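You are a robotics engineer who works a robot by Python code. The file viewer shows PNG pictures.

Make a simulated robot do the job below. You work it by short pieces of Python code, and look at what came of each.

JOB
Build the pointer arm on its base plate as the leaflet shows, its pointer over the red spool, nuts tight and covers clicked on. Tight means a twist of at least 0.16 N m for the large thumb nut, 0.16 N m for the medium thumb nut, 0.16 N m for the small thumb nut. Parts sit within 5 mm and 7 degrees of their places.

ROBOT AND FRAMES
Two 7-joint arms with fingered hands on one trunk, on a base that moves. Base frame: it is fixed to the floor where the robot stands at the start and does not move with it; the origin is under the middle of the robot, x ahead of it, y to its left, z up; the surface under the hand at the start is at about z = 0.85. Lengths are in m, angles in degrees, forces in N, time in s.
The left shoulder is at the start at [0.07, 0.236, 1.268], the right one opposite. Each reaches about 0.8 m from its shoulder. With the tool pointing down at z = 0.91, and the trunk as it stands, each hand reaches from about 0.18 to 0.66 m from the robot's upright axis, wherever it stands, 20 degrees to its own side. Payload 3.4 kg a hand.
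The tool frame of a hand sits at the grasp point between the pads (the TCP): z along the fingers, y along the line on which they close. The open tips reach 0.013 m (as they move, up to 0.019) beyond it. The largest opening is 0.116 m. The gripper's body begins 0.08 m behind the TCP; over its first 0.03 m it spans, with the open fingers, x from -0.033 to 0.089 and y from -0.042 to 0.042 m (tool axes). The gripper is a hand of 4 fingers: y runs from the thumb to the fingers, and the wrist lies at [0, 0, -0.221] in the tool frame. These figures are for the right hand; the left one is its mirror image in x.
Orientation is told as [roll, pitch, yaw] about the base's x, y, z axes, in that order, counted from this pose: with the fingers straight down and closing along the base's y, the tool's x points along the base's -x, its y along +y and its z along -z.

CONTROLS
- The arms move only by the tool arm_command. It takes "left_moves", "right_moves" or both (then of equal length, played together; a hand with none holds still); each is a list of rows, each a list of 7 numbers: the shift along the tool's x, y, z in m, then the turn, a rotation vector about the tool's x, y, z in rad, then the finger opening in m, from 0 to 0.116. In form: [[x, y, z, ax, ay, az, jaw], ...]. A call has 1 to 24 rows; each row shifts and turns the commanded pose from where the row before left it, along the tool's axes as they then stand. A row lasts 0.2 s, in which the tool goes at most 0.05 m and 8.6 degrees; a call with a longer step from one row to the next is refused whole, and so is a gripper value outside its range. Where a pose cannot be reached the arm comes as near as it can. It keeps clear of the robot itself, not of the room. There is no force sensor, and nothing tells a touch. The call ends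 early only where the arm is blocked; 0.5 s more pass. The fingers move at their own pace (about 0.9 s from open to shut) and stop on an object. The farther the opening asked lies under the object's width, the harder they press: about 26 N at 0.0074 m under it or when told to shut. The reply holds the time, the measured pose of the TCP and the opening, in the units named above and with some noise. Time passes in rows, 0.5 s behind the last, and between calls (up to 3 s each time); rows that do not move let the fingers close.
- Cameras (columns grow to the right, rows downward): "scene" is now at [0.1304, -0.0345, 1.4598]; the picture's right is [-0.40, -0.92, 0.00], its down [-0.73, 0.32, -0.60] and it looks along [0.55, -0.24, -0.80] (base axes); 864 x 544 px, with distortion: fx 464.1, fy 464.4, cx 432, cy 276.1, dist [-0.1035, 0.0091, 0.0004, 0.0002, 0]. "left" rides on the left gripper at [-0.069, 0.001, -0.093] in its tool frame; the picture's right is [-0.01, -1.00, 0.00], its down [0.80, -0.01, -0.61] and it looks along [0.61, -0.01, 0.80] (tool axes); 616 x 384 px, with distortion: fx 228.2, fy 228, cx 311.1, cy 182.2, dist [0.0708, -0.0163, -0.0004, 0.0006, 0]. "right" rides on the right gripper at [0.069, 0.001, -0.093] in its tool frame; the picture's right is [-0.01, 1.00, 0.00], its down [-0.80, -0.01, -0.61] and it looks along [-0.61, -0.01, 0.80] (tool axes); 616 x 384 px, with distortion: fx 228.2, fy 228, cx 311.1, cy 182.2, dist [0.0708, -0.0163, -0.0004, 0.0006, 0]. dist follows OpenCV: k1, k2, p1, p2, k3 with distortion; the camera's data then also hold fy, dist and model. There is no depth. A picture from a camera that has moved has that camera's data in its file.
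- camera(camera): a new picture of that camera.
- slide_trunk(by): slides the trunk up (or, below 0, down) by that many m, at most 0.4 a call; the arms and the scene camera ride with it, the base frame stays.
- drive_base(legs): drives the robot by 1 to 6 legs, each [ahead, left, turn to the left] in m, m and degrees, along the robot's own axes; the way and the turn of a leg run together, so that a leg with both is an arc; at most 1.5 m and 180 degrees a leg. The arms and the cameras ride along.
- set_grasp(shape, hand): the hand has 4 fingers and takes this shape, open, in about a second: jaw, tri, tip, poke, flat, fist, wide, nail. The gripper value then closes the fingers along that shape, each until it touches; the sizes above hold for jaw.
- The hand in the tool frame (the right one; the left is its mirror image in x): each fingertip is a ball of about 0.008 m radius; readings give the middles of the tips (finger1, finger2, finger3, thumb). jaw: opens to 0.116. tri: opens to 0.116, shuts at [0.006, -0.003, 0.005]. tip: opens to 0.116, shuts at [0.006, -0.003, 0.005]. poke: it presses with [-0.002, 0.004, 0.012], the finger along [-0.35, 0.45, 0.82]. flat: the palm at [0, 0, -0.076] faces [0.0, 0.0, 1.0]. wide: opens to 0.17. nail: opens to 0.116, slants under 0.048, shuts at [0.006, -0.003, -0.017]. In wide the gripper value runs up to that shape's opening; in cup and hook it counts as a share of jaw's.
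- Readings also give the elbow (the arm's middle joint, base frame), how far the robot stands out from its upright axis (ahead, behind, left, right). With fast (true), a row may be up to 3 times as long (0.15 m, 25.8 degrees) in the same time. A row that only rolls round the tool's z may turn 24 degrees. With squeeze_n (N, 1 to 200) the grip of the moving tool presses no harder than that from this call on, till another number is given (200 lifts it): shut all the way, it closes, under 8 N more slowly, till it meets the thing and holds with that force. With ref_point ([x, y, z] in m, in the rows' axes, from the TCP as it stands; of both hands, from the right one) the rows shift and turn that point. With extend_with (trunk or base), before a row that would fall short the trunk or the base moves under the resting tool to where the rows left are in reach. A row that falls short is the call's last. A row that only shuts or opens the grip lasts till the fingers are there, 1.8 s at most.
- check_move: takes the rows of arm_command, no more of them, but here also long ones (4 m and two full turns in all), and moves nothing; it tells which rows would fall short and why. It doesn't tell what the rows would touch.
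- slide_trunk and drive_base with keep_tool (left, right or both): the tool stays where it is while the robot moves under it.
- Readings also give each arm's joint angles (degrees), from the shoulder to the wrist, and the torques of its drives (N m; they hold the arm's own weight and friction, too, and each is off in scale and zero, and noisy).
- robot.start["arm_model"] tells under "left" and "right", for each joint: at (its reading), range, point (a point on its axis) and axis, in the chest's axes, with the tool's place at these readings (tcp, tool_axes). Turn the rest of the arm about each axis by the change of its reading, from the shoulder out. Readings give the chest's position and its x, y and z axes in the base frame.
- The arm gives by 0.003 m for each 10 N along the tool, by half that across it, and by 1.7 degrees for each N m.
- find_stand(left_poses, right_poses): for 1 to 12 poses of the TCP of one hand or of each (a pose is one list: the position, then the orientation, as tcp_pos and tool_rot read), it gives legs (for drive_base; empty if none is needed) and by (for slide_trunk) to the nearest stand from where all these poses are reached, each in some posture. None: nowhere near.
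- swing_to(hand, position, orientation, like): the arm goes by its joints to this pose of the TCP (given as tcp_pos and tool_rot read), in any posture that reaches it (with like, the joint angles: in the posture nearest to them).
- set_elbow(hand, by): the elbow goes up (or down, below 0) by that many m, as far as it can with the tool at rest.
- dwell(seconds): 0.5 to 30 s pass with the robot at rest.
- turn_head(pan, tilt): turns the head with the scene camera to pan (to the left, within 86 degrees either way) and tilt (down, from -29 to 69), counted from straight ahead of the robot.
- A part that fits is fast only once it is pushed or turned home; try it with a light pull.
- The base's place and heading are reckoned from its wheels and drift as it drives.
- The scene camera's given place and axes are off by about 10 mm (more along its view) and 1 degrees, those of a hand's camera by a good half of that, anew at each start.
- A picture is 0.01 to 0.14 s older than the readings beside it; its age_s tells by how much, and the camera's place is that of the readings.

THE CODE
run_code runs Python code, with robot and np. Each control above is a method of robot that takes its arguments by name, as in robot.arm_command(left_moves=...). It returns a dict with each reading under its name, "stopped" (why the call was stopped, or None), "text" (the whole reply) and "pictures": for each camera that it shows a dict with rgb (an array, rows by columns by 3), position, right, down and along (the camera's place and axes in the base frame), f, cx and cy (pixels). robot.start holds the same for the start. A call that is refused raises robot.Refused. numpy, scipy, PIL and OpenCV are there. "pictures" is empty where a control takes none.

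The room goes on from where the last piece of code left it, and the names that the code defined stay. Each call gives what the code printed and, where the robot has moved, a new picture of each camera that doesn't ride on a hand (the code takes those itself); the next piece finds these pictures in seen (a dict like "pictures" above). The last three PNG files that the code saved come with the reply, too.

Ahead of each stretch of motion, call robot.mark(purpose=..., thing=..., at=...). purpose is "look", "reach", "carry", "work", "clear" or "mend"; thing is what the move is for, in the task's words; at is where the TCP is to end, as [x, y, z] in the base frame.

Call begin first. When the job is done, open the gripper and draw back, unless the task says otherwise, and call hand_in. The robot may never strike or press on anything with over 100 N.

Request:
begin()

```text
The code runs in /workdir/runs/start0.
time: 0.0
left_tcp_pos: [0.5052, 0.081, 1.2375]
left_tool_rot: [0.1, 0.1, 0.0]
left_opening: 0.116
left_shape: jaw
left_fingertips: [[-0.0191, 0.0654, 0.0049], [0.0195, 0.0661, 0.0049], [0.0194, -0.0658, 0.0051], [-0.0192, -0.0664, 0.0054]]
left_joint angles: [101.0, 18.6, -70.1, 73.5, -86.1, 115.2, -32.5]
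left_joint torques: [12.0, 0.13, 4.66, 0.41, 0.18, -0.22, 0.18]
left_elbow: [0.3299, 0.2989, 1.3283]
right_tcp_pos: [0.3864, -0.3678, 1.2154]
right_tool_rot: [0.1, 0.1, -0.1]
right_opening: 0.1158
right_shape: jaw
right_fingertips: [[0.0186, 0.0656, 0.0049], [-0.0192, 0.066, 0.0049], [-0.0186, -0.0652, 0.0056], [0.0188, -0.0669, 0.0043]]
right_joint angles: [1.3, 121.7, 12.4, 109.9, -55.7, 90.7, 113.4]
right_joint torques: [6.0, 7.04, 5.29, -3.18, 0.1, 0.1, 0.09]
right_elbow: [0.0956, -0.4672, 1.4181]
trunk travel left (down, up): [-0.775, 0.165]
robot x, y, heading: [0.0002, 0.0018, 0.1]
stands out: [0.601, 0.263, 0.371, 0.542]
chest position: [0.0032, -0.0021, 1.2697]
chest axes: [[1.0, 0.0, -0.0025], [0.0, 1.0, 0.0011], [0.0025, -0.0011, 1.0]]
head pan, tilt: [-23.3, 52.8]
at 0 s; pictures: scene
```

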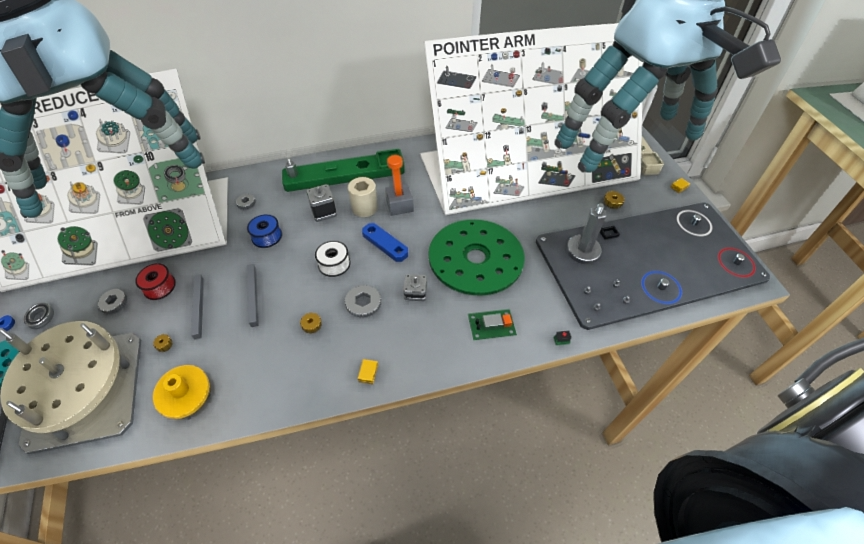

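```python
import numpy as np, cv2, json
from PIL import Image
print(robot.start.keys())
for k,v in robot.start.items():
    if k not in('pictures','text'): print(k, v)
P={}
for c in ['scene','left','right']:
    r=robot.camera(camera=c)
    P[c]=r['pictures'][c]
    print({k:(v if k!='rgb' else v.shape) for k,v in P[c].items()})
def save(name,a,s=1):
    im=Image.fromarray(a)
    if s!=1: im=im.resize((int(im.width*s),int(im.height*s)),Image.LANCZOS)
    im.save(name)
save('s.png',P['scene']['rgb'][10:230,410:680],5)
save('l.png',P['left']['rgb'],2)
save('r.png',P['right']['rgb'],2)
```

```text
dict_keys(['stopped', 'text', 'time', 'left_tcp_pos', 'left_tool_rot', 'left_opening', 'left_shape', 'left_fingertips', 'left_joint angles', 'left_joint torques', 'left_elbow', 'right_tcp_pos', 'right_tool_rot', 'right_opening', 'right_shape', 'right_fingertips', 'right_joint angles', 'right_joint torques', 'right_elbow', 'trunk travel left (down, up)', 'robot x, y, heading', 'stands out', 'chest position', 'chest axes', 'head pan, tilt', 'pictures', 'arm_model'])
stopped None
time 0.0
left_tcp_pos [0.5052, 0.081, 1.2375]
left_tool_rot [0.1, 0.1, 0.0]
left_opening 0.116
left_shape jaw
left_fingertips [[-0.0191, 0.0654, 0.0049], [0.0195, 0.0661, 0.0049], [0.0194, -0.0658, 0.0051], [-0.0192, -0.0664, 0.0054]]
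left_joint angles [101.0, 18.6, -70.1, 73.5, -86.1, 115.2, -32.5]
left_joint torques [12.0, 0.13, 4.66, 0.41, 0.18, -0.22, 0.18]
left_elbow [0.3299, 0.2989, 1.3283]
right_tcp_pos [0.3864, -0.3678, 1.2154]
right_tool_rot [0.1, 0.1, -0.1]
right_opening 0.1158
right_shape jaw
right_fingertips [[0.0186, 0.0656, 0.0049], [-0.0192, 0.066, 0.0049], [-0.0186, -0.0652, 0.0056], [0.0188, -0.0669, 0.0043]]
right_joint angles [1.3, 121.7, 12.4, 109.9, -55.7, 90.7, 113.4]
right_joint torques [6.0, 7.04, 5.29, -3.18, 0.1, 0.1, 0.09]
right_elbow [0.0956, -0.4672, 1.4181]
trunk travel left (down, up) [-0.775, 0.165]
robot x, y, heading [0.0002, 0.0018, 0.1]
stands out [0.601, 0.263, 0.371, 0.542]
chest position [0.0032, -0.0021, 1.2697]
chest axes [[1.0, 0.0, -0.0025], [0.0, 1.0, 0.0011], [0.0025, -0.0011, 1.0]]
head pan, tilt [-23.3, 52.8]
arm_model {'left': {'at': [101.03, 18.62, -70.1, 73.47, -86.13, 115.22, -32.45], 'range': [[-66.0, 170.0], [-23.0, 147.0], [-147.0, 147.0], [2.0, 144.0], [-164.0, 164.0], [-115.0, 115.0], [-172.0, 172.0]], 'point': [[0.0668, 0.1705, 0.0001], [0.0668, 0.2374, 0.0], [0.1431, 0.2636, 0.015], [0.3276, 0.2993, 0.0614], [0.3983, 0.2412, 0.1049], [0.4981, 0.0837, 0.1934], [0.4983, 0.0837, 0.1384]], 'axis': [[0.0, -1.0, 0.0011], [-0.1938, 0.001, 0.981], [-0.9297, -0.3194, -0.1833], [0.2888, -0.3235, -0.9011], [-0.4836, 0.763, -0.4289], [0.8439, 0.5366, 0.003], [-0.0042, 0.0011, 1.0]], 'slides': [False, False, False, False, False, False, False], 'tcp': [0.499, 0.0835, -0.028], 'tool_axes': [[-1.0, 0.0, -0.0042], [0.0, 1.0, -0.0011], [0.0042, -0.0011, -1.0]]}, 'right': {'at': [1.29, 121.68, 12.44, 109.89, -55.73, 90.72, 113.37], 'range': [[-66.0, 170.0], [-23.0, 147.0], [-147.0, 147.0], [2.0, 144.0], [-164.0, 164.0], [-115.0, 115.0], [-172.0, 172.0]], 'point':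 [[0.0668, -0.1678, 0.0004], [0.0668, -0.2347, 0.0005], [0.0657, -0.3045, 0.0437], [0.091, -0.4641, 0.1503], [0.1893, -0.4475, 0.1681], [0.3788, -0.3658, 0.1714], [0.379, -0.3658, 0.1164]], 'axis': [[0.0, -1.0, 0.0011], [-0.9997, 0.0, -0.025], [-0.0131, -0.8505, 0.5258], [-0.2361, 0.5137, 0.8249], [0.9181, 0.3959, 0.0162], [-0.3959, 0.9183, -0.0025], [0.0043, -0.0009, -1.0]], 'slides': [False, False, False, False, False, False, False], 'tcp': [0.3798, -0.366, -0.05], 'tool_axes': [[-1.0, 0.0007, -0.0043], [0.0007, 1.0, -0.0009], [0.0043, -0.0009, -1.0]]}}
{'position': array([ 0.1304, -0.0345,  1.4598]), 'right': array([-0.3952, -0.9186,  0.    ]), 'down': array([-0.7335,  0.3155, -0.6021]), 'along': array([ 0.5531, -0.2379, -0.7984]), 'f': 464.1, 'cx': 432.0, 'cy': 276.1, 'fy': 464.4, 'dist': array([-0.1035,  0.0091,  0.0004,  0.0002,  0.    ]), 'model': 'radial', 'age_s': 0.025, 'rgb': (544, 864, 3)}
{'position': array([0.5739, 0.0819, 1.3313]), 'right': array([ 0.0091, -1.    , -0.0018]), 'down': array([-0.7952, -0.0083,  0.6063]), 'along': array([-0.6063, -0.0041, -0.7953]), 'f': 228.2, 'cx': 311.1, 'cy': 182.2, 'fy': 228.0, 'dist': array([ 0.0708, -0.0163, -0.0004,  0.0006,  0.    ]), 'model': 'radial', 'age_s': 0.023, 'rgb': (384, 616, 3)}
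{'position': array([ 0.3174, -0.367 ,  1.3087]), 'right': array([0.0085, 1.    , 0.001 ]), 'down': array([ 0.7945, -0.0074,  0.6072]), 'along': array([ 0.6072, -0.0044, -0.7945]), 'f': 228.2, 'cx': 311.1, 'cy': 182.2, 'fy': 228.0, 'dist': array([ 0.0708, -0.0163, -0.0004,  0.0006,  0.    ]), 'model': 'radial', 'age_s': 0.048, 'rgb': (384, 616, 3)}
at 0 s; pictures: s.png, l.png, r.png
```

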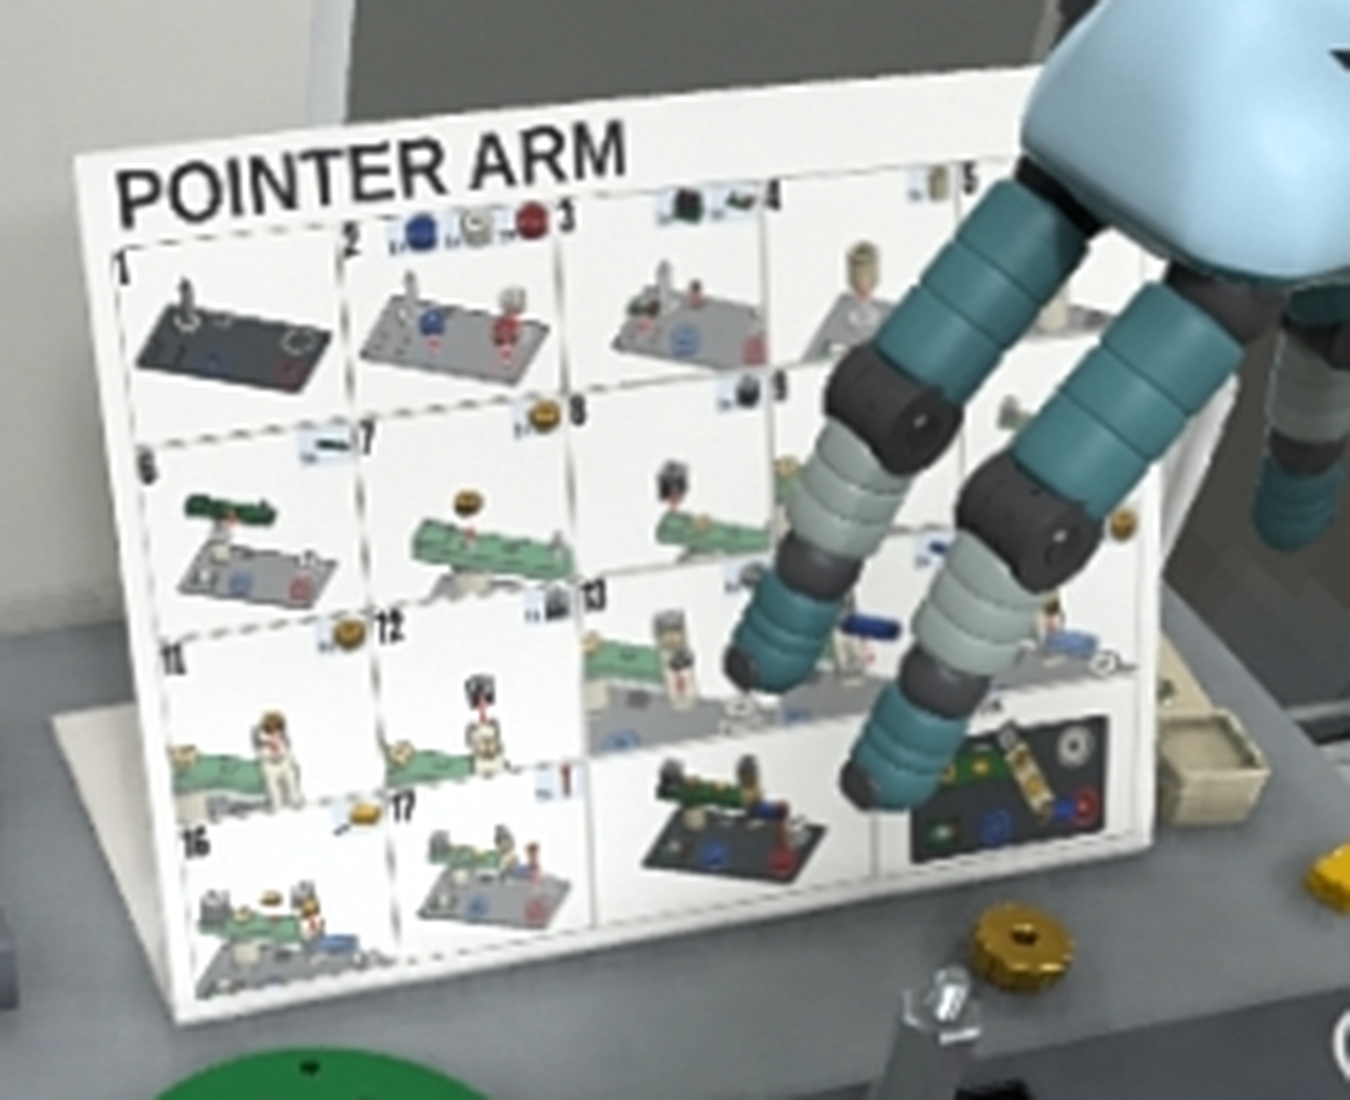

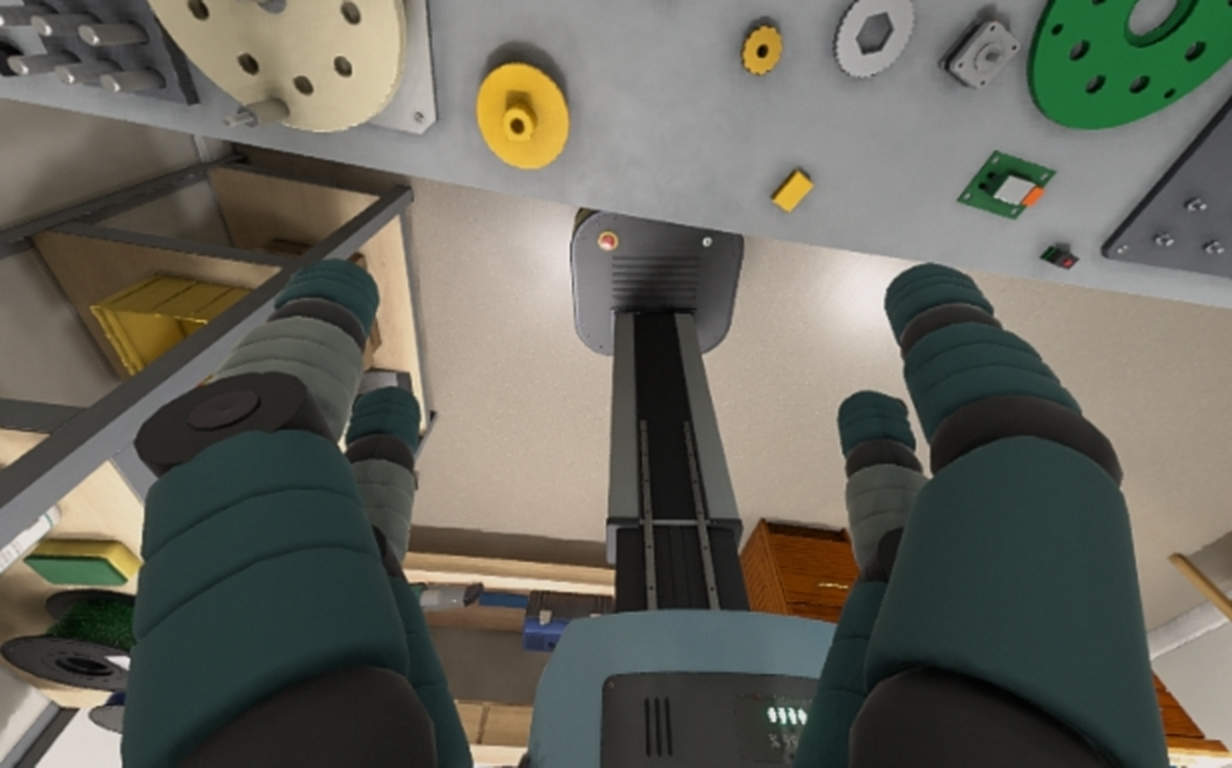

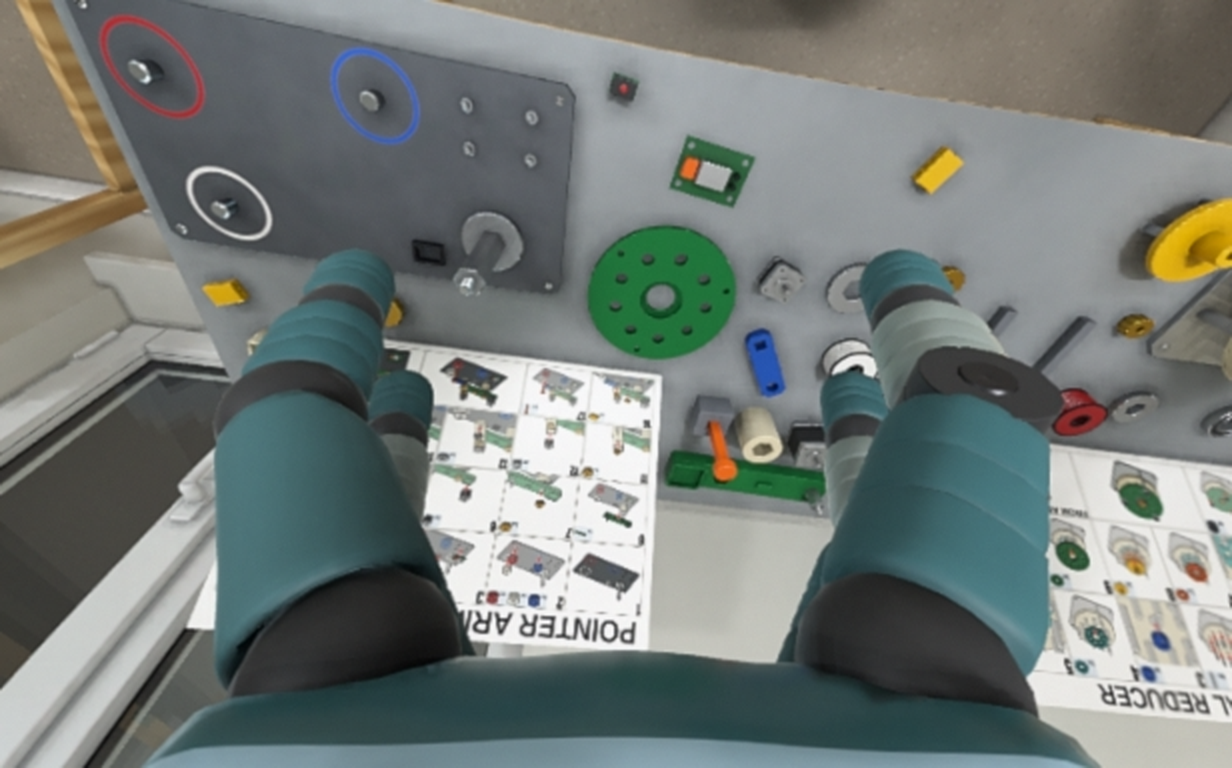

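```python
import numpy as np, cv2, pickle
from scipy.spatial.transform import Rotation as Rot
from scipy.optimize import least_squares
np.set_printoptions(precision=4,suppress=True,linewidth=150)
def Kof(p): return np.array([[p['f'],0,p['cx']],[0,p.get('fy',p['f']),p['cy']],[0,0,1.]])
def Rof(p): return np.array([p['right'],p['down'],p['along']],float)  # world->cam
def ray(p,uv):
    uv=np.array(uv,float).reshape(-1,1,2)
    n=cv2.undistortPointsIter(uv,Kof(p),np.array(p['dist'],float),None,None,(cv2.TERM_CRITERIA_COUNT|cv2.TERM_CRITERIA_EPS,50,1e-9)).reshape(-1,2)
    d=np.c_[n,np.ones(len(n))]@Rof(p)
    return d/np.linalg.norm(d,axis=1)[:,None]
def onz(p,uv,z):
    d=ray(p,uv); o=np.array(p['position'])
    t=(z-o[2])/d[:,2]
    r=o+d*t[:,None]
    return r[0] if len(r)==1 else r
def proj(p,X):
    X=np.array(X,float).reshape(-1,3)
    Xc=(X-np.array(p['position']))@Rof(p).T
    uv,_=cv2.projectPoints(Xc,np.zeros(3),np.zeros(3),Kof(p),np.array(p['dist'],float))
    uv=uv.reshape(-1,2)
    return uv[0] if len(uv)==1 else uv
def tri(obs):
    A=np.zeros((3,3));b=np.zeros(3)
    for p,uv in obs:
        d=ray(p,uv)[0];M=np.eye(3)-np.outer(d,d);A+=M;b+=M@np.array(p['position'])
    X=np.linalg.solve(A,b)
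    return X,[np.round(proj(p,X)-np.array(uv),1) for p,uv in obs]
def crop(p,x0,y0,x1,y1,s,name,grid=True,pts=None):
    a=p['rgb'] if isinstance(p,dict) else p
    x0=max(0,int(x0));y0=max(0,int(y0));x1=min(a.shape[1],int(x1));y1=min(a.shape[0],int(y1))
    im=cv2.resize(a[y0:y1,x0:x1],None,fx=s,fy=s,interpolation=cv2.INTER_CUBIC)
    im=np.ascontiguousarray(im)
    if grid:
        st=10 if s>=5 else (20 if s>=3 else 50)
        for x in range((x0//st+1)*st,x1,st):
            X=int((x-x0+.5)*s); cv2.line(im,(X,0),(X,8),(255,0,255),1); cv2.putText(im,str(x),(X-12,20),0,0.38,(255,0,255),1)
        for y in range((y0//st+1)*st,y1,st):
            Y=int((y-y0+.5)*s); cv2.line(im,(0,Y),(8,Y),(255,0,255),1); cv2.putText(im,str(y),(10,Y+4),0,0.38,(255,0,255),1)
    if pts is not None:
        for q in np.array(pts).reshape(-1,2):
            c=(int(round((q[0]-x0+.5)*s-.5)),int(round((q[1]-y0+.5)*s-.5)))
            cv2.circle(im,c,1,(255,0,255),-1)
    if name: Image.fromarray(im).save(name)
    return im
S0=P['scene'];L0=P['left'];R0=P['right']
for n,uv in dict(leafBL=(446,214),leafBR=(640,180),post=(584,248),blue=(662,287),red=(737,262),white=(694,222),
  pl1=(538,236),pl2=(583,329),pl3=(770,278),pl4=(704,203),tabfrontR=(789,296),tabfrontL=(0,487),tabbackR=(640,125),tabback=(250,165),cover1=(368,372),cover2=(680,186),nutL=(613,200),nutM=(311,324),nutS=(163,344),
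  spb=(265,238),spw=(333,266),spr=(156,288),pcb=(493,324),sw=(563,338),link=(385,243),arm=(345,175),sleeve=(362,207),pointer=(400,205),mot1=(322,210),mot2=(415,292)).items():
    print(n,onz(S0,uv,0.85))
print(tri([(S0,(493,324)),(L0,(504,92)),(R0,(356,86))]))
print(tri([(S0,(368,371)),(L0,(396.5,95)),(R0,(469,85))]))
crop(S0,130,130,470,400,4,'a.png')
crop(S0,440,130,800,370,4,'b.png')
```

```text
leafBL [ 0.6737 -0.2961  0.85  ]
leafBR [ 0.6099 -0.6963  0.85  ]
post [ 0.5044 -0.4842  0.85  ]
blue [ 0.3813 -0.5579  0.85  ]
red [ 0.3684 -0.7244  0.85  ]
white [ 0.4754 -0.7184  0.85  ]
pl1 [ 0.5603 -0.4239  0.85  ]
pl2 [ 0.3682 -0.3887  0.85  ]
pl3 [ 0.3166 -0.7555  0.85  ]
pl4 [ 0.5072 -0.7756  0.85  ]
tabfrontR [ 0.2739 -0.758   0.85  ]
tabfrontL [0.456 0.463 0.85 ]
tabbackR [ 0.7618 -0.8225  0.85  ]
tabback [0.9654 0.0156 0.85  ]
cover1 [ 0.4312 -0.0641  0.85  ]
cover2 [ 0.5643 -0.7636  0.85  ]
nutL [ 0.5836 -0.6076  0.85  ]
nutM [ 0.5417 -0.0087  0.85  ]
nutS [0.5964 0.215  0.85  ]
spb [0.7486 0.0236 0.85  ]
spw [ 0.6382 -0.0717  0.85  ]
spr [0.7131 0.2192 0.85  ]
pcb [ 0.4316 -0.2657  0.85  ]
sw [ 0.3673 -0.3516  0.85  ]
link [ 0.6515 -0.1695  0.85  ]
arm [ 0.8527 -0.1567  0.85  ]
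sleeve [ 0.7525 -0.1601  0.85  ]
pointer [ 0.7291 -0.227   0.85  ]
mot1 [ 0.7752 -0.089   0.85  ]
mot2 [ 0.5343 -0.1785  0.85  ]
(array([ 0.436 , -0.2794,  0.8546]), [array([ 6.9, -6.8]), array([-7.4, -0.4]), array([ 2.4, -1.4])])
(array([ 0.4351, -0.0771,  0.8591]), [array([ 7. , -7.3]), array([-5.3, -0.9]), array([ 3.5, -3.6])])
at 0 s; pictures: a.png, b.png
```

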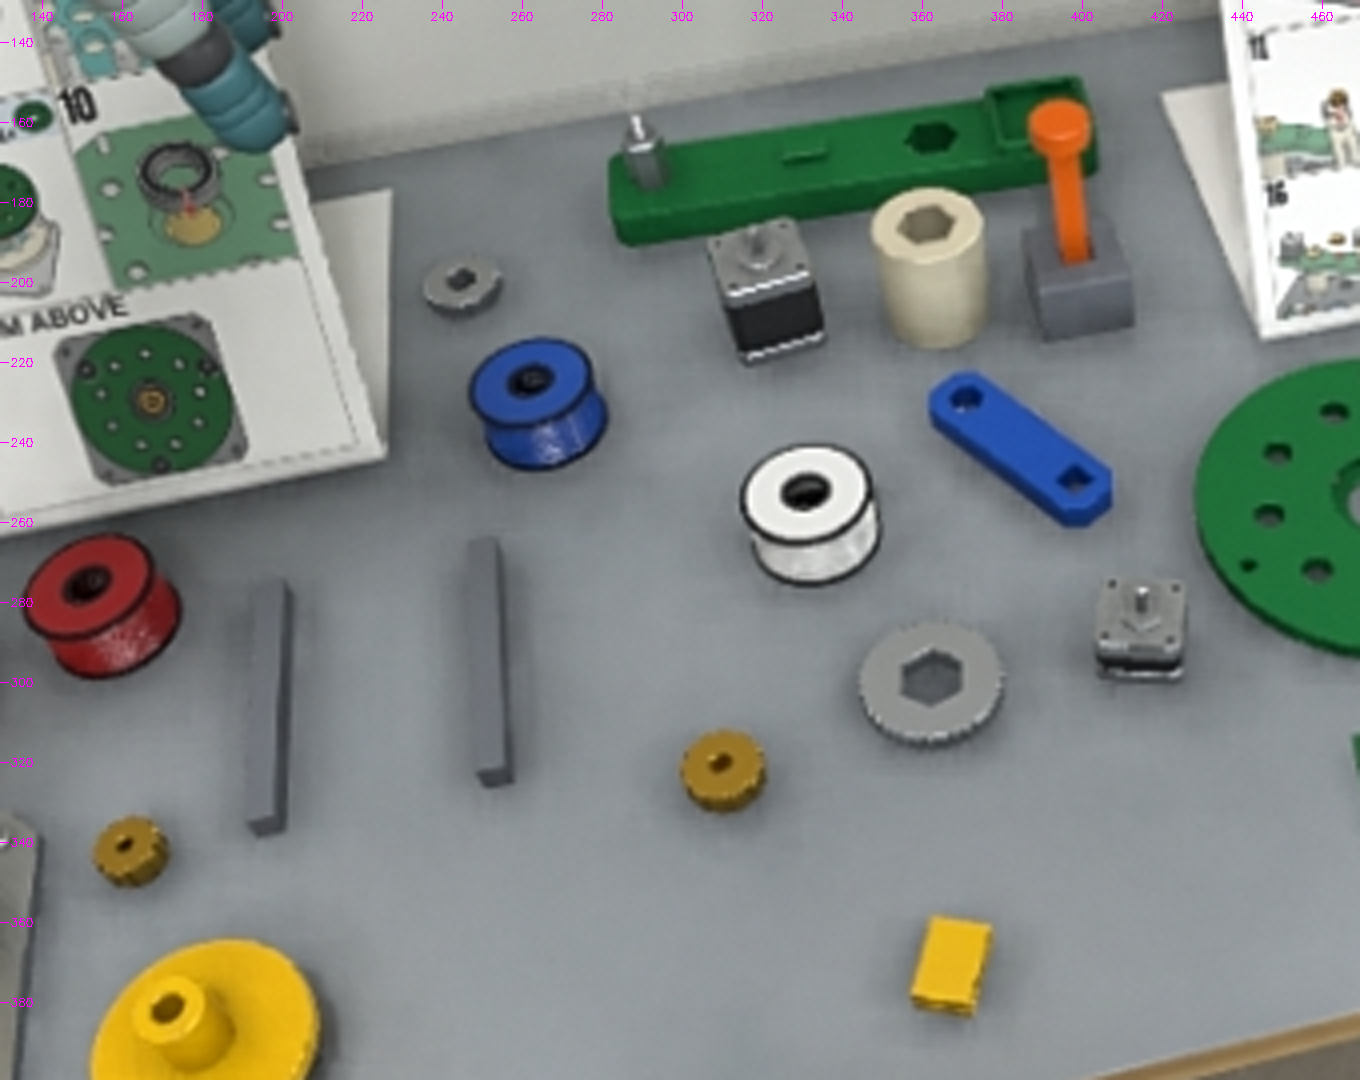

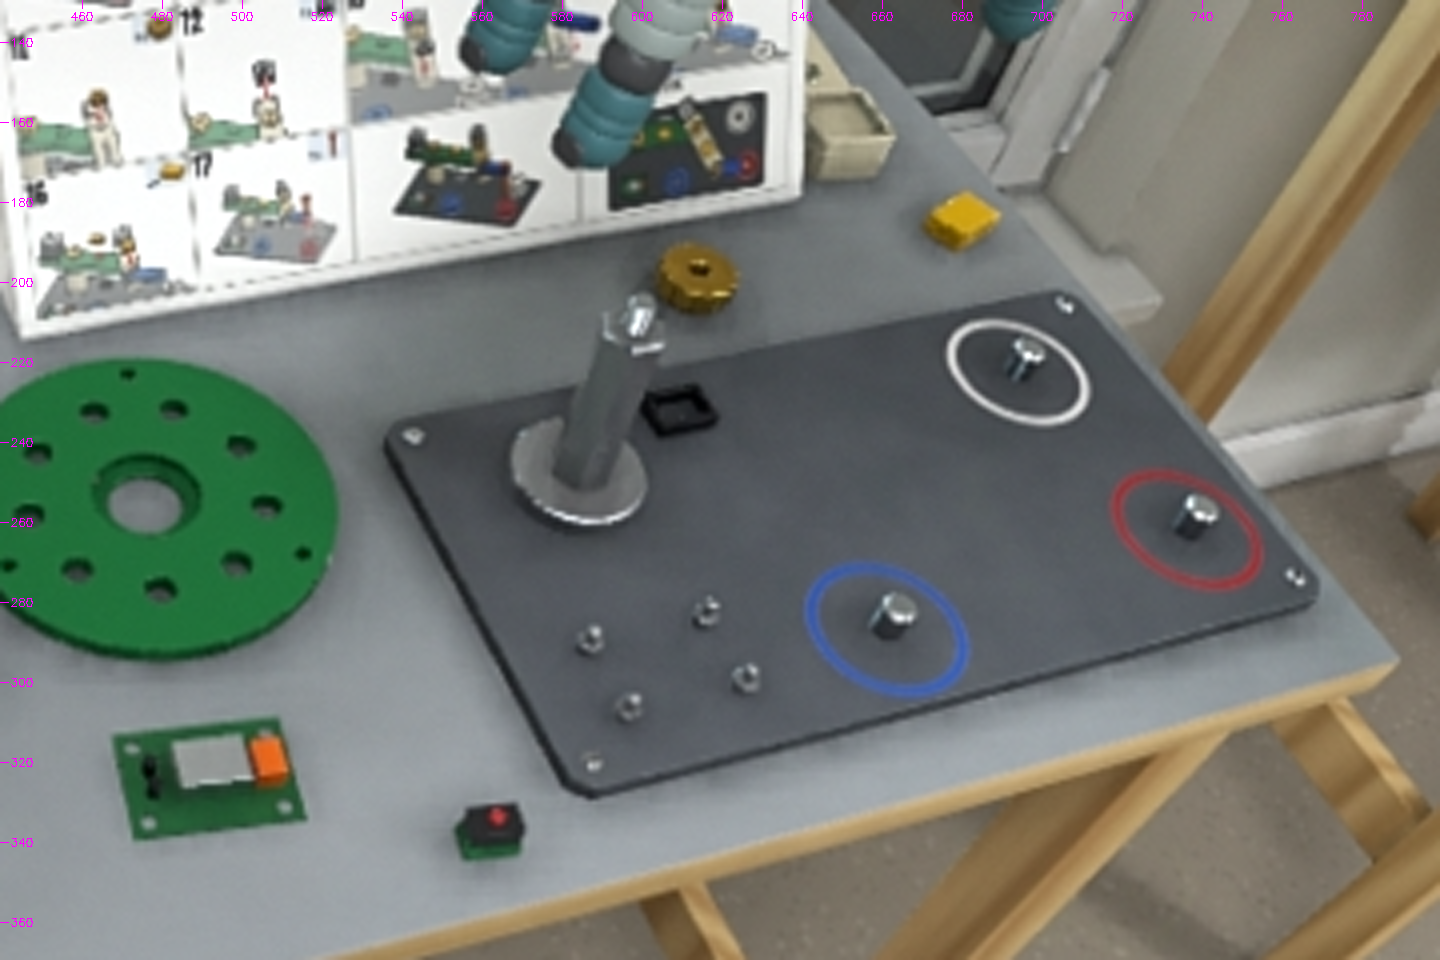

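```python
TL,e=tri([(S0,(425,41)),(R0,(324,324))]);print(TL,e)
BL,e=tri([(S0,(445.5,214)),(R0,(331,187.5))]);print(BL,e)
print(onz(R0,(331,187.5),0.85), onz(R0,(191,170),0.85))
print(tri([(S0,(599,205)),(R0,(234,143))]))
RD=np.diag([-1.,1,-1])
def rpy2R(rpy): return Rot.from_euler('xyz',rpy,degrees=True).as_matrix()@RD
def R2rpy(R): return Rot.from_matrix(R@RD.T).as_euler('xyz',degrees=True)
def Rz(a): return Rot.from_euler('z',a,degrees=True).as_matrix()
for h,p in (('left',L0),('right',R0)):
    R=rpy2R(robot.start[h+'_tool_rot']);t=np.array(robot.start[h+'_tcp_pos'])
    print(h,R.T@(p['position']-t),Rof(p)@R)
r=robot.camera(camera='right');print(r['text']); print(r.keys())
import inspect
print([m for m in dir(robot) if not m.startswith('_')])
crop(R0,0,0,320,200,4,'a.png')
crop(R0,280,20,616,280,4,'b.png')
```

```text
[ 0.874  -0.3416  1.0843] [array([ 0.3, -4.3]), array([ 0.6, -3.7])]
[ 0.717  -0.3144  0.8063] [array([-0.7, -1.4]), array([-0.2, -1. ])]
[ 0.6856 -0.3185  0.85  ] [ 0.6287 -0.6563  0.85  ]
(array([ 0.5252, -0.5118,  0.9204]), [array([2.1, 2. ]), array([1.2, 2.4])])
left [-0.0685  0.0011 -0.0939] [[-0.0091 -1.      0.    ]
 [ 0.7963 -0.0072 -0.6049]
 [ 0.6049 -0.0055  0.7963]]
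right [ 0.0692  0.0008 -0.0932] [[-0.0068  1.      0.0007]
 [-0.7935 -0.005  -0.6086]
 [-0.6086 -0.0047  0.7934]]
taken
dict_keys(['stopped', 'text', 'taken', 'pictures'])
['Refused', 'start']
at 0 s; pictures: a.png, b.png
```

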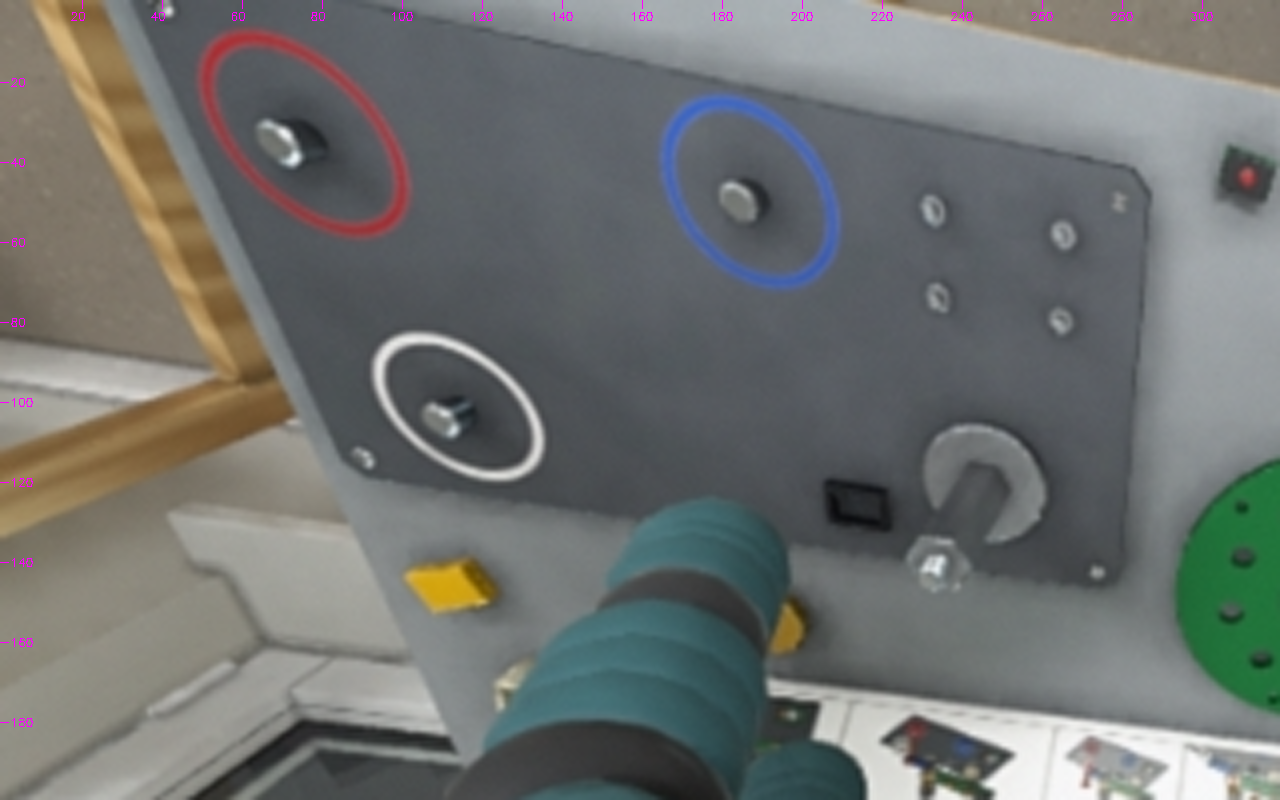

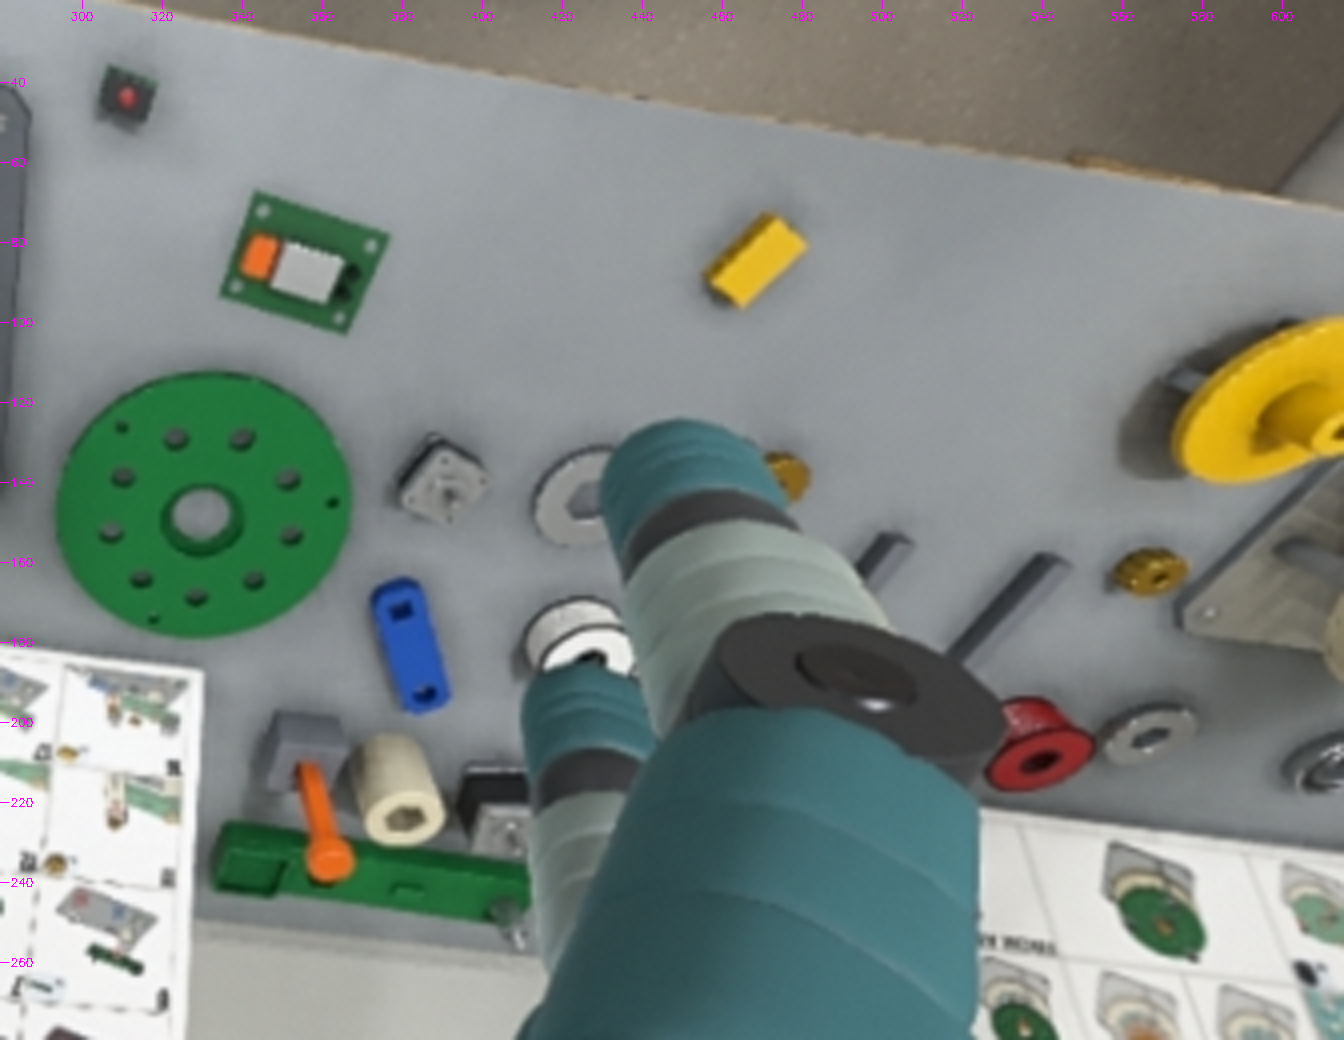

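```python
BLs=onz(S0,(445.5,214),0.85);BRs=onz(S0,(640,180),0.85)
u=(BRs-BLs);W=np.linalg.norm(u);u/=W
d=ray(S0,(425,41))[0];o=S0['position'];t=((BLs-o)@u)/(d@u);TL=o+t*d
print(BLs,BRs,W,TL,TL-BLs,np.linalg.norm(TL-BLs))
# top edge check
for s in(0.1,0.2,0.3):print(proj(S0,TL+u*s))

CMD={h:(np.array(robot.start[h+'_tcp_pos'],float),rpy2R(robot.start[h+'_tool_rot'])) for h in('left','right')}
JAW={'left':0.116,'right':0.116}
LAST=dict(robot.start)
def meas(h,r=None):
    r=r or LAST
    return np.array(r[h+'_tcp_pos'],float),rpy2R(r[h+'_tool_rot'])
def show(r,h=None):
    for hh in ([h] if h else ['left','right']):
        print(hh,'t=%.1f'%r['time'],r[hh+'_tcp_pos'],r[hh+'_tool_rot'],'op',r[hh+'_opening'],'q',r[hh+'_joint angles'],'stop',r['stopped'])
def rows_from(p0,R0_,poses):
    rows=[];p=p0;R=R0_
    for (p1,R1,j) in poses:
        d=R.T@(p1-p);w=Rot.from_matrix(R.T@R1).as_rotvec()
        rows.append([*map(float,d),*map(float,w),float(j)]);p=p1;R=R1
    return rows
def upd(r):
    global LAST
    if 'left_tcp_pos' in r: LAST=r
    return r
def resync(h=None):
    for hh in ([h] if h else ['left','right']): CMD[hh]=meas(hh)
c=robot.check_move(right_moves=[[0,0,0,0,0,0,0.116]]);print(c)
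```

```text
[ 0.6741 -0.2953  0.85  ] [ 0.6099 -0.6963  0.85  ] 0.40609981458792443 [ 0.8198 -0.3186  1.1048] [ 0.1457 -0.0233  0.2548] 0.29441275994150123
[483.499   34.5018]
[539.0952  29.1439]
[591.4683  24.8109]
{'stopped': None, 'text': 'every row is in reach\nright fingertips at the last pose, as now bent (base frame): [[0.366, -0.301, 1.211], [0.404, -0.301, 1.211], [0.403, -0.433, 1.211], [0.365, -0.433, 1.211]]', 'every row is in reach': '', 'right fingertips at the last pose, as now bent (base frame)': [[0.366, -0.301, 1.211], [0.404, -0.301, 1.211], [0.403, -0.433, 1.211], [0.365, -0.433, 1.211]], 'pictures': {}}
at 0 s; pictures: scene
```

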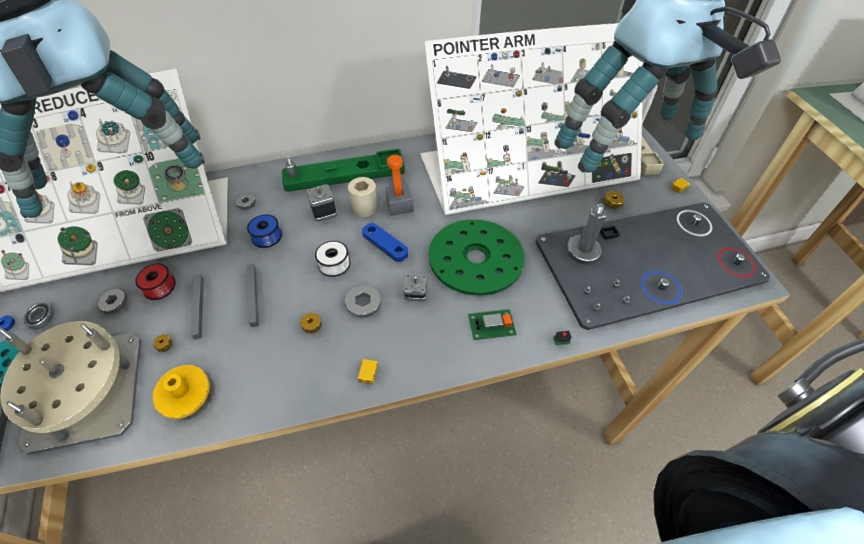

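```python
crop(L0,240,80,440,384,4,'a.png')
def onx(p,uv,x):
    d=ray(p,uv)[0];o=p['position'];return o+d*(x-o[0])/d[0]
for z in(0.15,0.25,0.35):
    print(z,onz(L0,[(287,112),(371,117),(307,156),(346,157),(295,173),(358,176)],z))
for uv in[(305,261),(370,261),(285,310),(330,305),(306,200),(355,200)]:
    print(uv,[onx(L0,uv,x) for x in(-0.1,0,0.1)])
```

```text
0.15 [[ 0.135   0.2064  0.15  ]
 [ 0.1111 -0.2373  0.15  ]
 [-0.1298  0.1021  0.15  ]
 [-0.1347 -0.1313  0.15  ]
 [-0.2546  0.1781  0.15  ]
 [-0.274  -0.2217  0.15  ]]
0.25 [[ 0.1722  0.1959  0.25  ]
 [ 0.1503 -0.2103  0.25  ]
 [-0.0702  0.1004  0.25  ]
 [-0.0747 -0.1133  0.25  ]
 [-0.1845  0.17    0.25  ]
 [-0.2022 -0.196   0.25  ]]
0.35 [[ 0.2093  0.1853  0.35  ]
 [ 0.1894 -0.1833  0.35  ]
 [-0.0106  0.0987  0.35  ]
 [-0.0147 -0.0952  0.35  ]
 [-0.1144  0.1618  0.35  ]
 [-0.1304 -0.1703  0.35  ]]
(305, 261) [array([-0.1   ,  0.097 ,  0.8812]), array([0.    , 0.0947, 0.948 ]), array([0.1   , 0.0925, 1.0148])]
(370, 261) [array([-0.1   , -0.1196,  0.8781]), array([ 0.    , -0.0897,  0.9454]), array([ 0.1   , -0.0598,  1.0126])]
(285, 310) [array([-0.1   ,  0.1488,  1.0333]), array([0.    , 0.1389, 1.0775]), array([0.1   , 0.1289, 1.1217])]
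(330, 305) [array([-0.1   ,  0.023 ,  1.0195]), array([0.    , 0.0318, 1.0658]), array([0.1   , 0.0405, 1.112 ])]
(306, 200) [array([-0.1   ,  0.0996,  0.5774]), array([0.    , 0.097 , 0.6893]), array([0.1   , 0.0944, 0.8011])]
(355, 200) [array([-0.1   , -0.1168,  0.5745]), array([ 0.    , -0.0873,  0.6868]), array([ 0.1   , -0.0578,  0.7991])]
at 0 s; pictures: a.png
```

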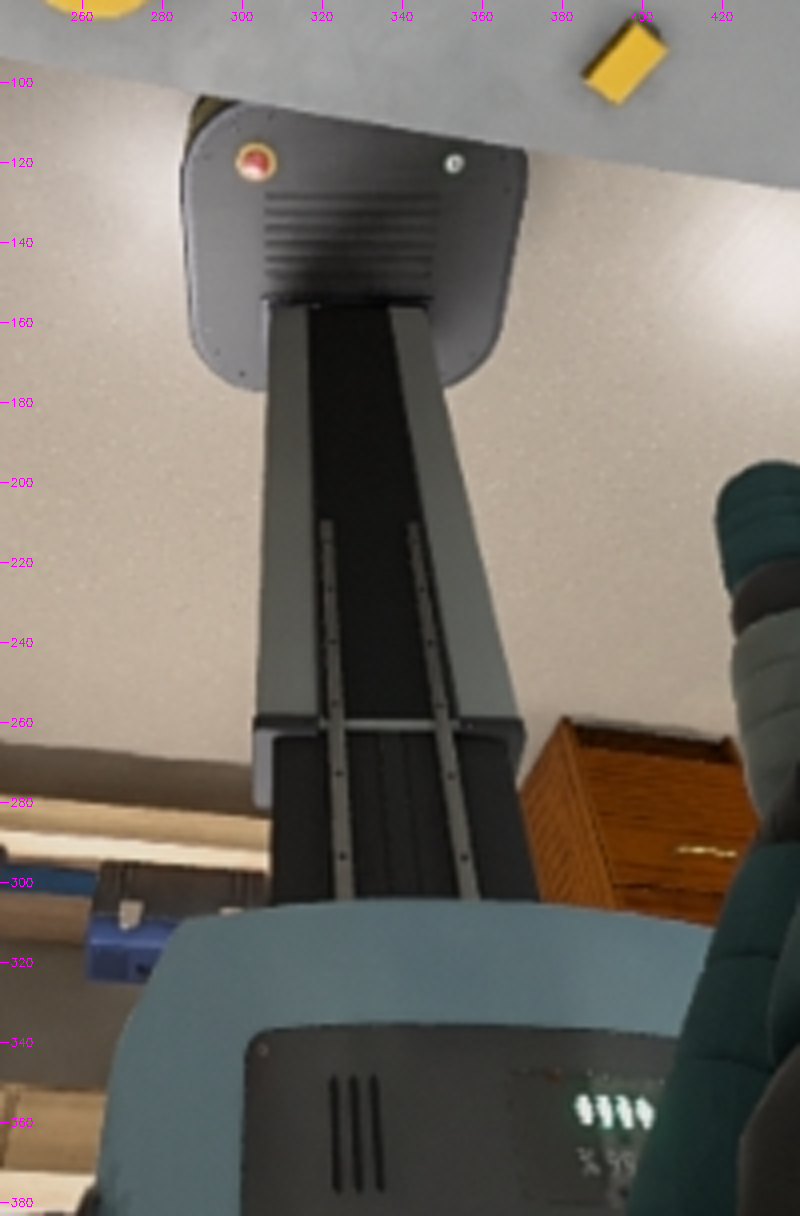

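```python
AM=robot.start['arm_model']
def fk_chest(h,q,full=False):
    m=AM[h];R=np.eye(3);t=np.zeros(3);pts=[];axs=[]
    for i in range(7):
        a=np.array(m['axis'][i]);a=a/np.linalg.norm(a);c=np.array(m['point'][i])
        pts.append(R@c+t);axs.append(R@a)
        th=np.radians(q[i]-m['at'][i]);K=np.array([[0,-a[2],a[1]],[a[2],0,-a[0]],[-a[1],a[0],0]])
        Ri=np.eye(3)+np.sin(th)*K+(1-np.cos(th))*K@K
        t=t+R@(c-Ri@c);R=R@Ri
    p=R@np.array(m['tcp'])+t;Rt=R@np.array(m['tool_axes']).T
    return (p,Rt,np.array(pts),np.array(axs)) if full else (p,Rt)
def ik_chest(h,p,R,q0,it=80):
    rg=np.array(AM[h]['range']);q=np.array(q0,float);mid=rg.mean(1);hw=(rg[:,1]-rg[:,0])/2
    for k in range(it):
        pp,RR,pts,axs=fk_chest(h,q,True)
        e=np.r_[p-pp,0.3*Rot.from_matrix(R@RR.T).as_rotvec()]
        J=np.r_[np.cross(axs,pp-pts).T,0.3*axs.T]
        Ji=J.T@np.linalg.inv(J@J.T+1e-4*np.eye(6))
        g=-((q-mid)/hw)**5*0.15*(k<it-15)
        dq=Ji@e+(np.eye(7)-Ji@J)@g
        dq*=min(1,0.3/np.abs(dq).max())
        q=np.clip(q+np.degrees(dq),rg[:,0],rg[:,1])
    pp,RR=fk_chest(h,q)
    return q,np.linalg.norm(p-pp)+0.3*np.linalg.norm(Rot.from_matrix(R@RR.T).as_rotvec())
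TA=-8.8
def T2B(n,u,z=0): return Rz(TA)@np.array([n,u,z])
def B2T(p): return Rz(-TA)@np.array(p)
print('legs',B2T(onz(S0,(613,443),0)),B2T(onz(S0,(742,318),0.8)),B2T(onz(S0,(58,490),0.5)))
items=dict(spb=((262,224),.88),spw=((331,252),.88),spr=((151,275),.88),pcb=((493,324),.855),sw=((563,334),.86),sleeve=((361,186),.91),pulL=((362,299),.856),
 pulA=((244,199),.856),pulB=((112,299),.856),arm=((345,168),.87),mot1=((319,192),.89),mot2=((415,283),.875),nutL=((613,197),.862),nutM=((310,320),.862),nutS=((161,341),.862),
 link=((385,241),.858),ptr=((394,161),.94),cov1=((368,370),.86),cov2=((680,184),.86),post=((584,248),.86),pb=((662,287),.856),pr=((737,262),.856),pw=((694,222),.856),fore=((648,156),.88))
IT={k:B2T(onz(S0,uv,z)) for k,(uv,z) in items.items()}
for k,v in IT.items():print(k,v)
for (n,u,hd) in[(0.27,0.05,0),(0.27,0.0,0),(0.27,0.1,0),(0.25,0.0,15),(0.25,-0.05,25),(0.25,0.05,15)]:
    sh=np.array([n,u,0])+Rz(hd)@np.array([0.07,-0.236,0])
    print((n,u,hd),{k:round(float(np.linalg.norm((v-sh)[:2])),2) for k,v in IT.items()})
```

```text
legs [ 0.4147 -0.6798  0.    ] [ 0.3919 -0.6403  0.8   ] [0.4913 0.696  0.5   ]
spb [0.7413 0.1345 0.88  ]
spw [0.6467 0.0244 0.88  ]
spr [0.6746 0.3204 0.88  ]
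pcb [ 0.4645 -0.1951  0.855 ]
sw [ 0.4185 -0.2895  0.86  ]
sleeve [ 0.758  -0.0467  0.91  ]
pulL [ 0.5589 -0.0099  0.856 ]
pulA [0.8431 0.1733 0.856 ]
pulB [0.6618 0.3969 0.856 ]
arm [ 0.8633 -0.0268  0.87  ]
mot1 [0.7848 0.0282 0.89  ]
mot2 [ 0.5547 -0.0953  0.875 ]
nutL [ 0.6665 -0.5054  0.862 ]
nutM [0.5362 0.0733 0.862 ]
nutS [0.5543 0.301  0.862 ]
link [ 0.6673 -0.068   0.858 ]
ptr [ 0.7731 -0.1107  0.94  ]
cov1 [0.434  0.0018 0.86  ]
cov2 [ 0.6708 -0.6611  0.86  ]
post [ 0.5654 -0.395   0.86  ]
pb [ 0.4589 -0.4883  0.856 ]
pr [ 0.4716 -0.6531  0.856 ]
pw [ 0.5753 -0.6311  0.856 ]
fore [ 0.7426 -0.6219  0.88  ]
(0.27, 0.05, 0) {'spb': 0.51, 'spw': 0.37, 'spr': 0.61, 'pcb': 0.12, 'sw': 0.13, 'sleeve': 0.44, 'pulL': 0.28, 'pulA': 0.62, 'pulB': 0.67, 'arm': 0.55, 'mot1': 0.49, 'mot2': 0.23, 'nutL': 0.46, 'nutM': 0.33, 'nutS': 0.53, 'link': 0.35, 'ptr': 0.44, 'cov1': 0.21, 'cov2': 0.58, 'post': 0.31, 'pb': 0.32, 'pr': 0.49, 'pw': 0.5, 'fore': 0.59}
(0.27, 0.0, 0) {'spb': 0.55, 'spw': 0.4, 'spr': 0.65, 'pcb': 0.13, 'sw': 0.09, 'sleeve': 0.46, 'pulL': 0.31, 'pulA': 0.65, 'pulB': 0.71, 'arm': 0.56, 'mot1': 0.52, 'mot2': 0.26, 'nutL': 0.42, 'nutM': 0.37, 'nutS': 0.58, 'link': 0.37, 'ptr': 0.45, 'cov1': 0.26, 'cov2': 0.54, 'post': 0.28, 'pb': 0.28, 'pr': 0.44, 'pw': 0.46, 'fore': 0.56}
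(0.27, 0.1, 0) {'spb': 0.48, 'spw': 0.35, 'spr': 0.57, 'pcb': 0.14, 'sw': 0.17, 'sleeve': 0.43, 'pulL': 0.25, 'pulA': 0.59, 'pulB': 0.62, 'arm': 0.53, 'mot1': 0.47, 'mot2': 0.22, 'nutL': 0.49, 'nutM': 0.29, 'nutS': 0.49, 'link': 0.33, 'ptr': 0.43, 'cov1': 0.17, 'cov2': 0.62, 'post': 0.34, 'pb': 0.37, 'pr': 0.53, 'pw': 0.55, 'fore': 0.63}
(0.25, 0.0, 15) {'spb': 0.5, 'spw': 0.36, 'spr': 0.61, 'pcb': 0.09, 'sw': 0.09, 'sleeve': 0.41, 'pulL': 0.27, 'pulA': 0.6, 'pulB': 0.67, 'arm': 0.52, 'mot1': 0.47, 'mot2': 0.21, 'nutL': 0.41, 'nutM': 0.32, 'nutS': 0.54, 'link': 0.32, 'ptr': 0.41, 'cov1': 0.22, 'cov2': 0.54, 'post': 0.26, 'pb': 0.29, 'pr': 0.45, 'pw': 0.46, 'fore': 0.55}
(0.25, -0.05, 25) {'spb': 0.49, 'spw': 0.35, 'spr': 0.61, 'pcb': 0.06, 'sw': 0.06, 'sleeve': 0.39, 'pulL': 0.27, 'pulA': 0.59, 'pulB': 0.68, 'arm': 0.5, 'mot1': 0.45, 'mot2': 0.2, 'nutL': 0.37, 'nutM': 0.33, 'nutS': 0.55, 'link': 0.3, 'ptr': 0.38, 'cov1': 0.24, 'cov2': 0.5, 'post': 0.22, 'pb': 0.26, 'pr': 0.42, 'pw': 0.43, 'fore': 0.51}
(0.25, 0.05, 15) {'spb': 0.47, 'spw': 0.33, 'spr': 0.56, 'pcb': 0.09, 'sw': 0.14, 'sleeve': 0.4, 'pulL': 0.23, 'pulA': 0.57, 'pulB': 0.62, 'arm': 0.5, 'mot1': 0.45, 'mot2': 0.19, 'nutL': 0.45, 'nutM': 0.28, 'nutS': 0.49, 'link': 0.3, 'ptr': 0.4, 'cov1': 0.17, 'cov2': 0.58, 'post': 0.3, 'pb': 0.34, 'pr': 0.5, 'pw': 0.51, 'fore': 0.59}
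at 0 s; pictures: none, as the robot has not moved
```

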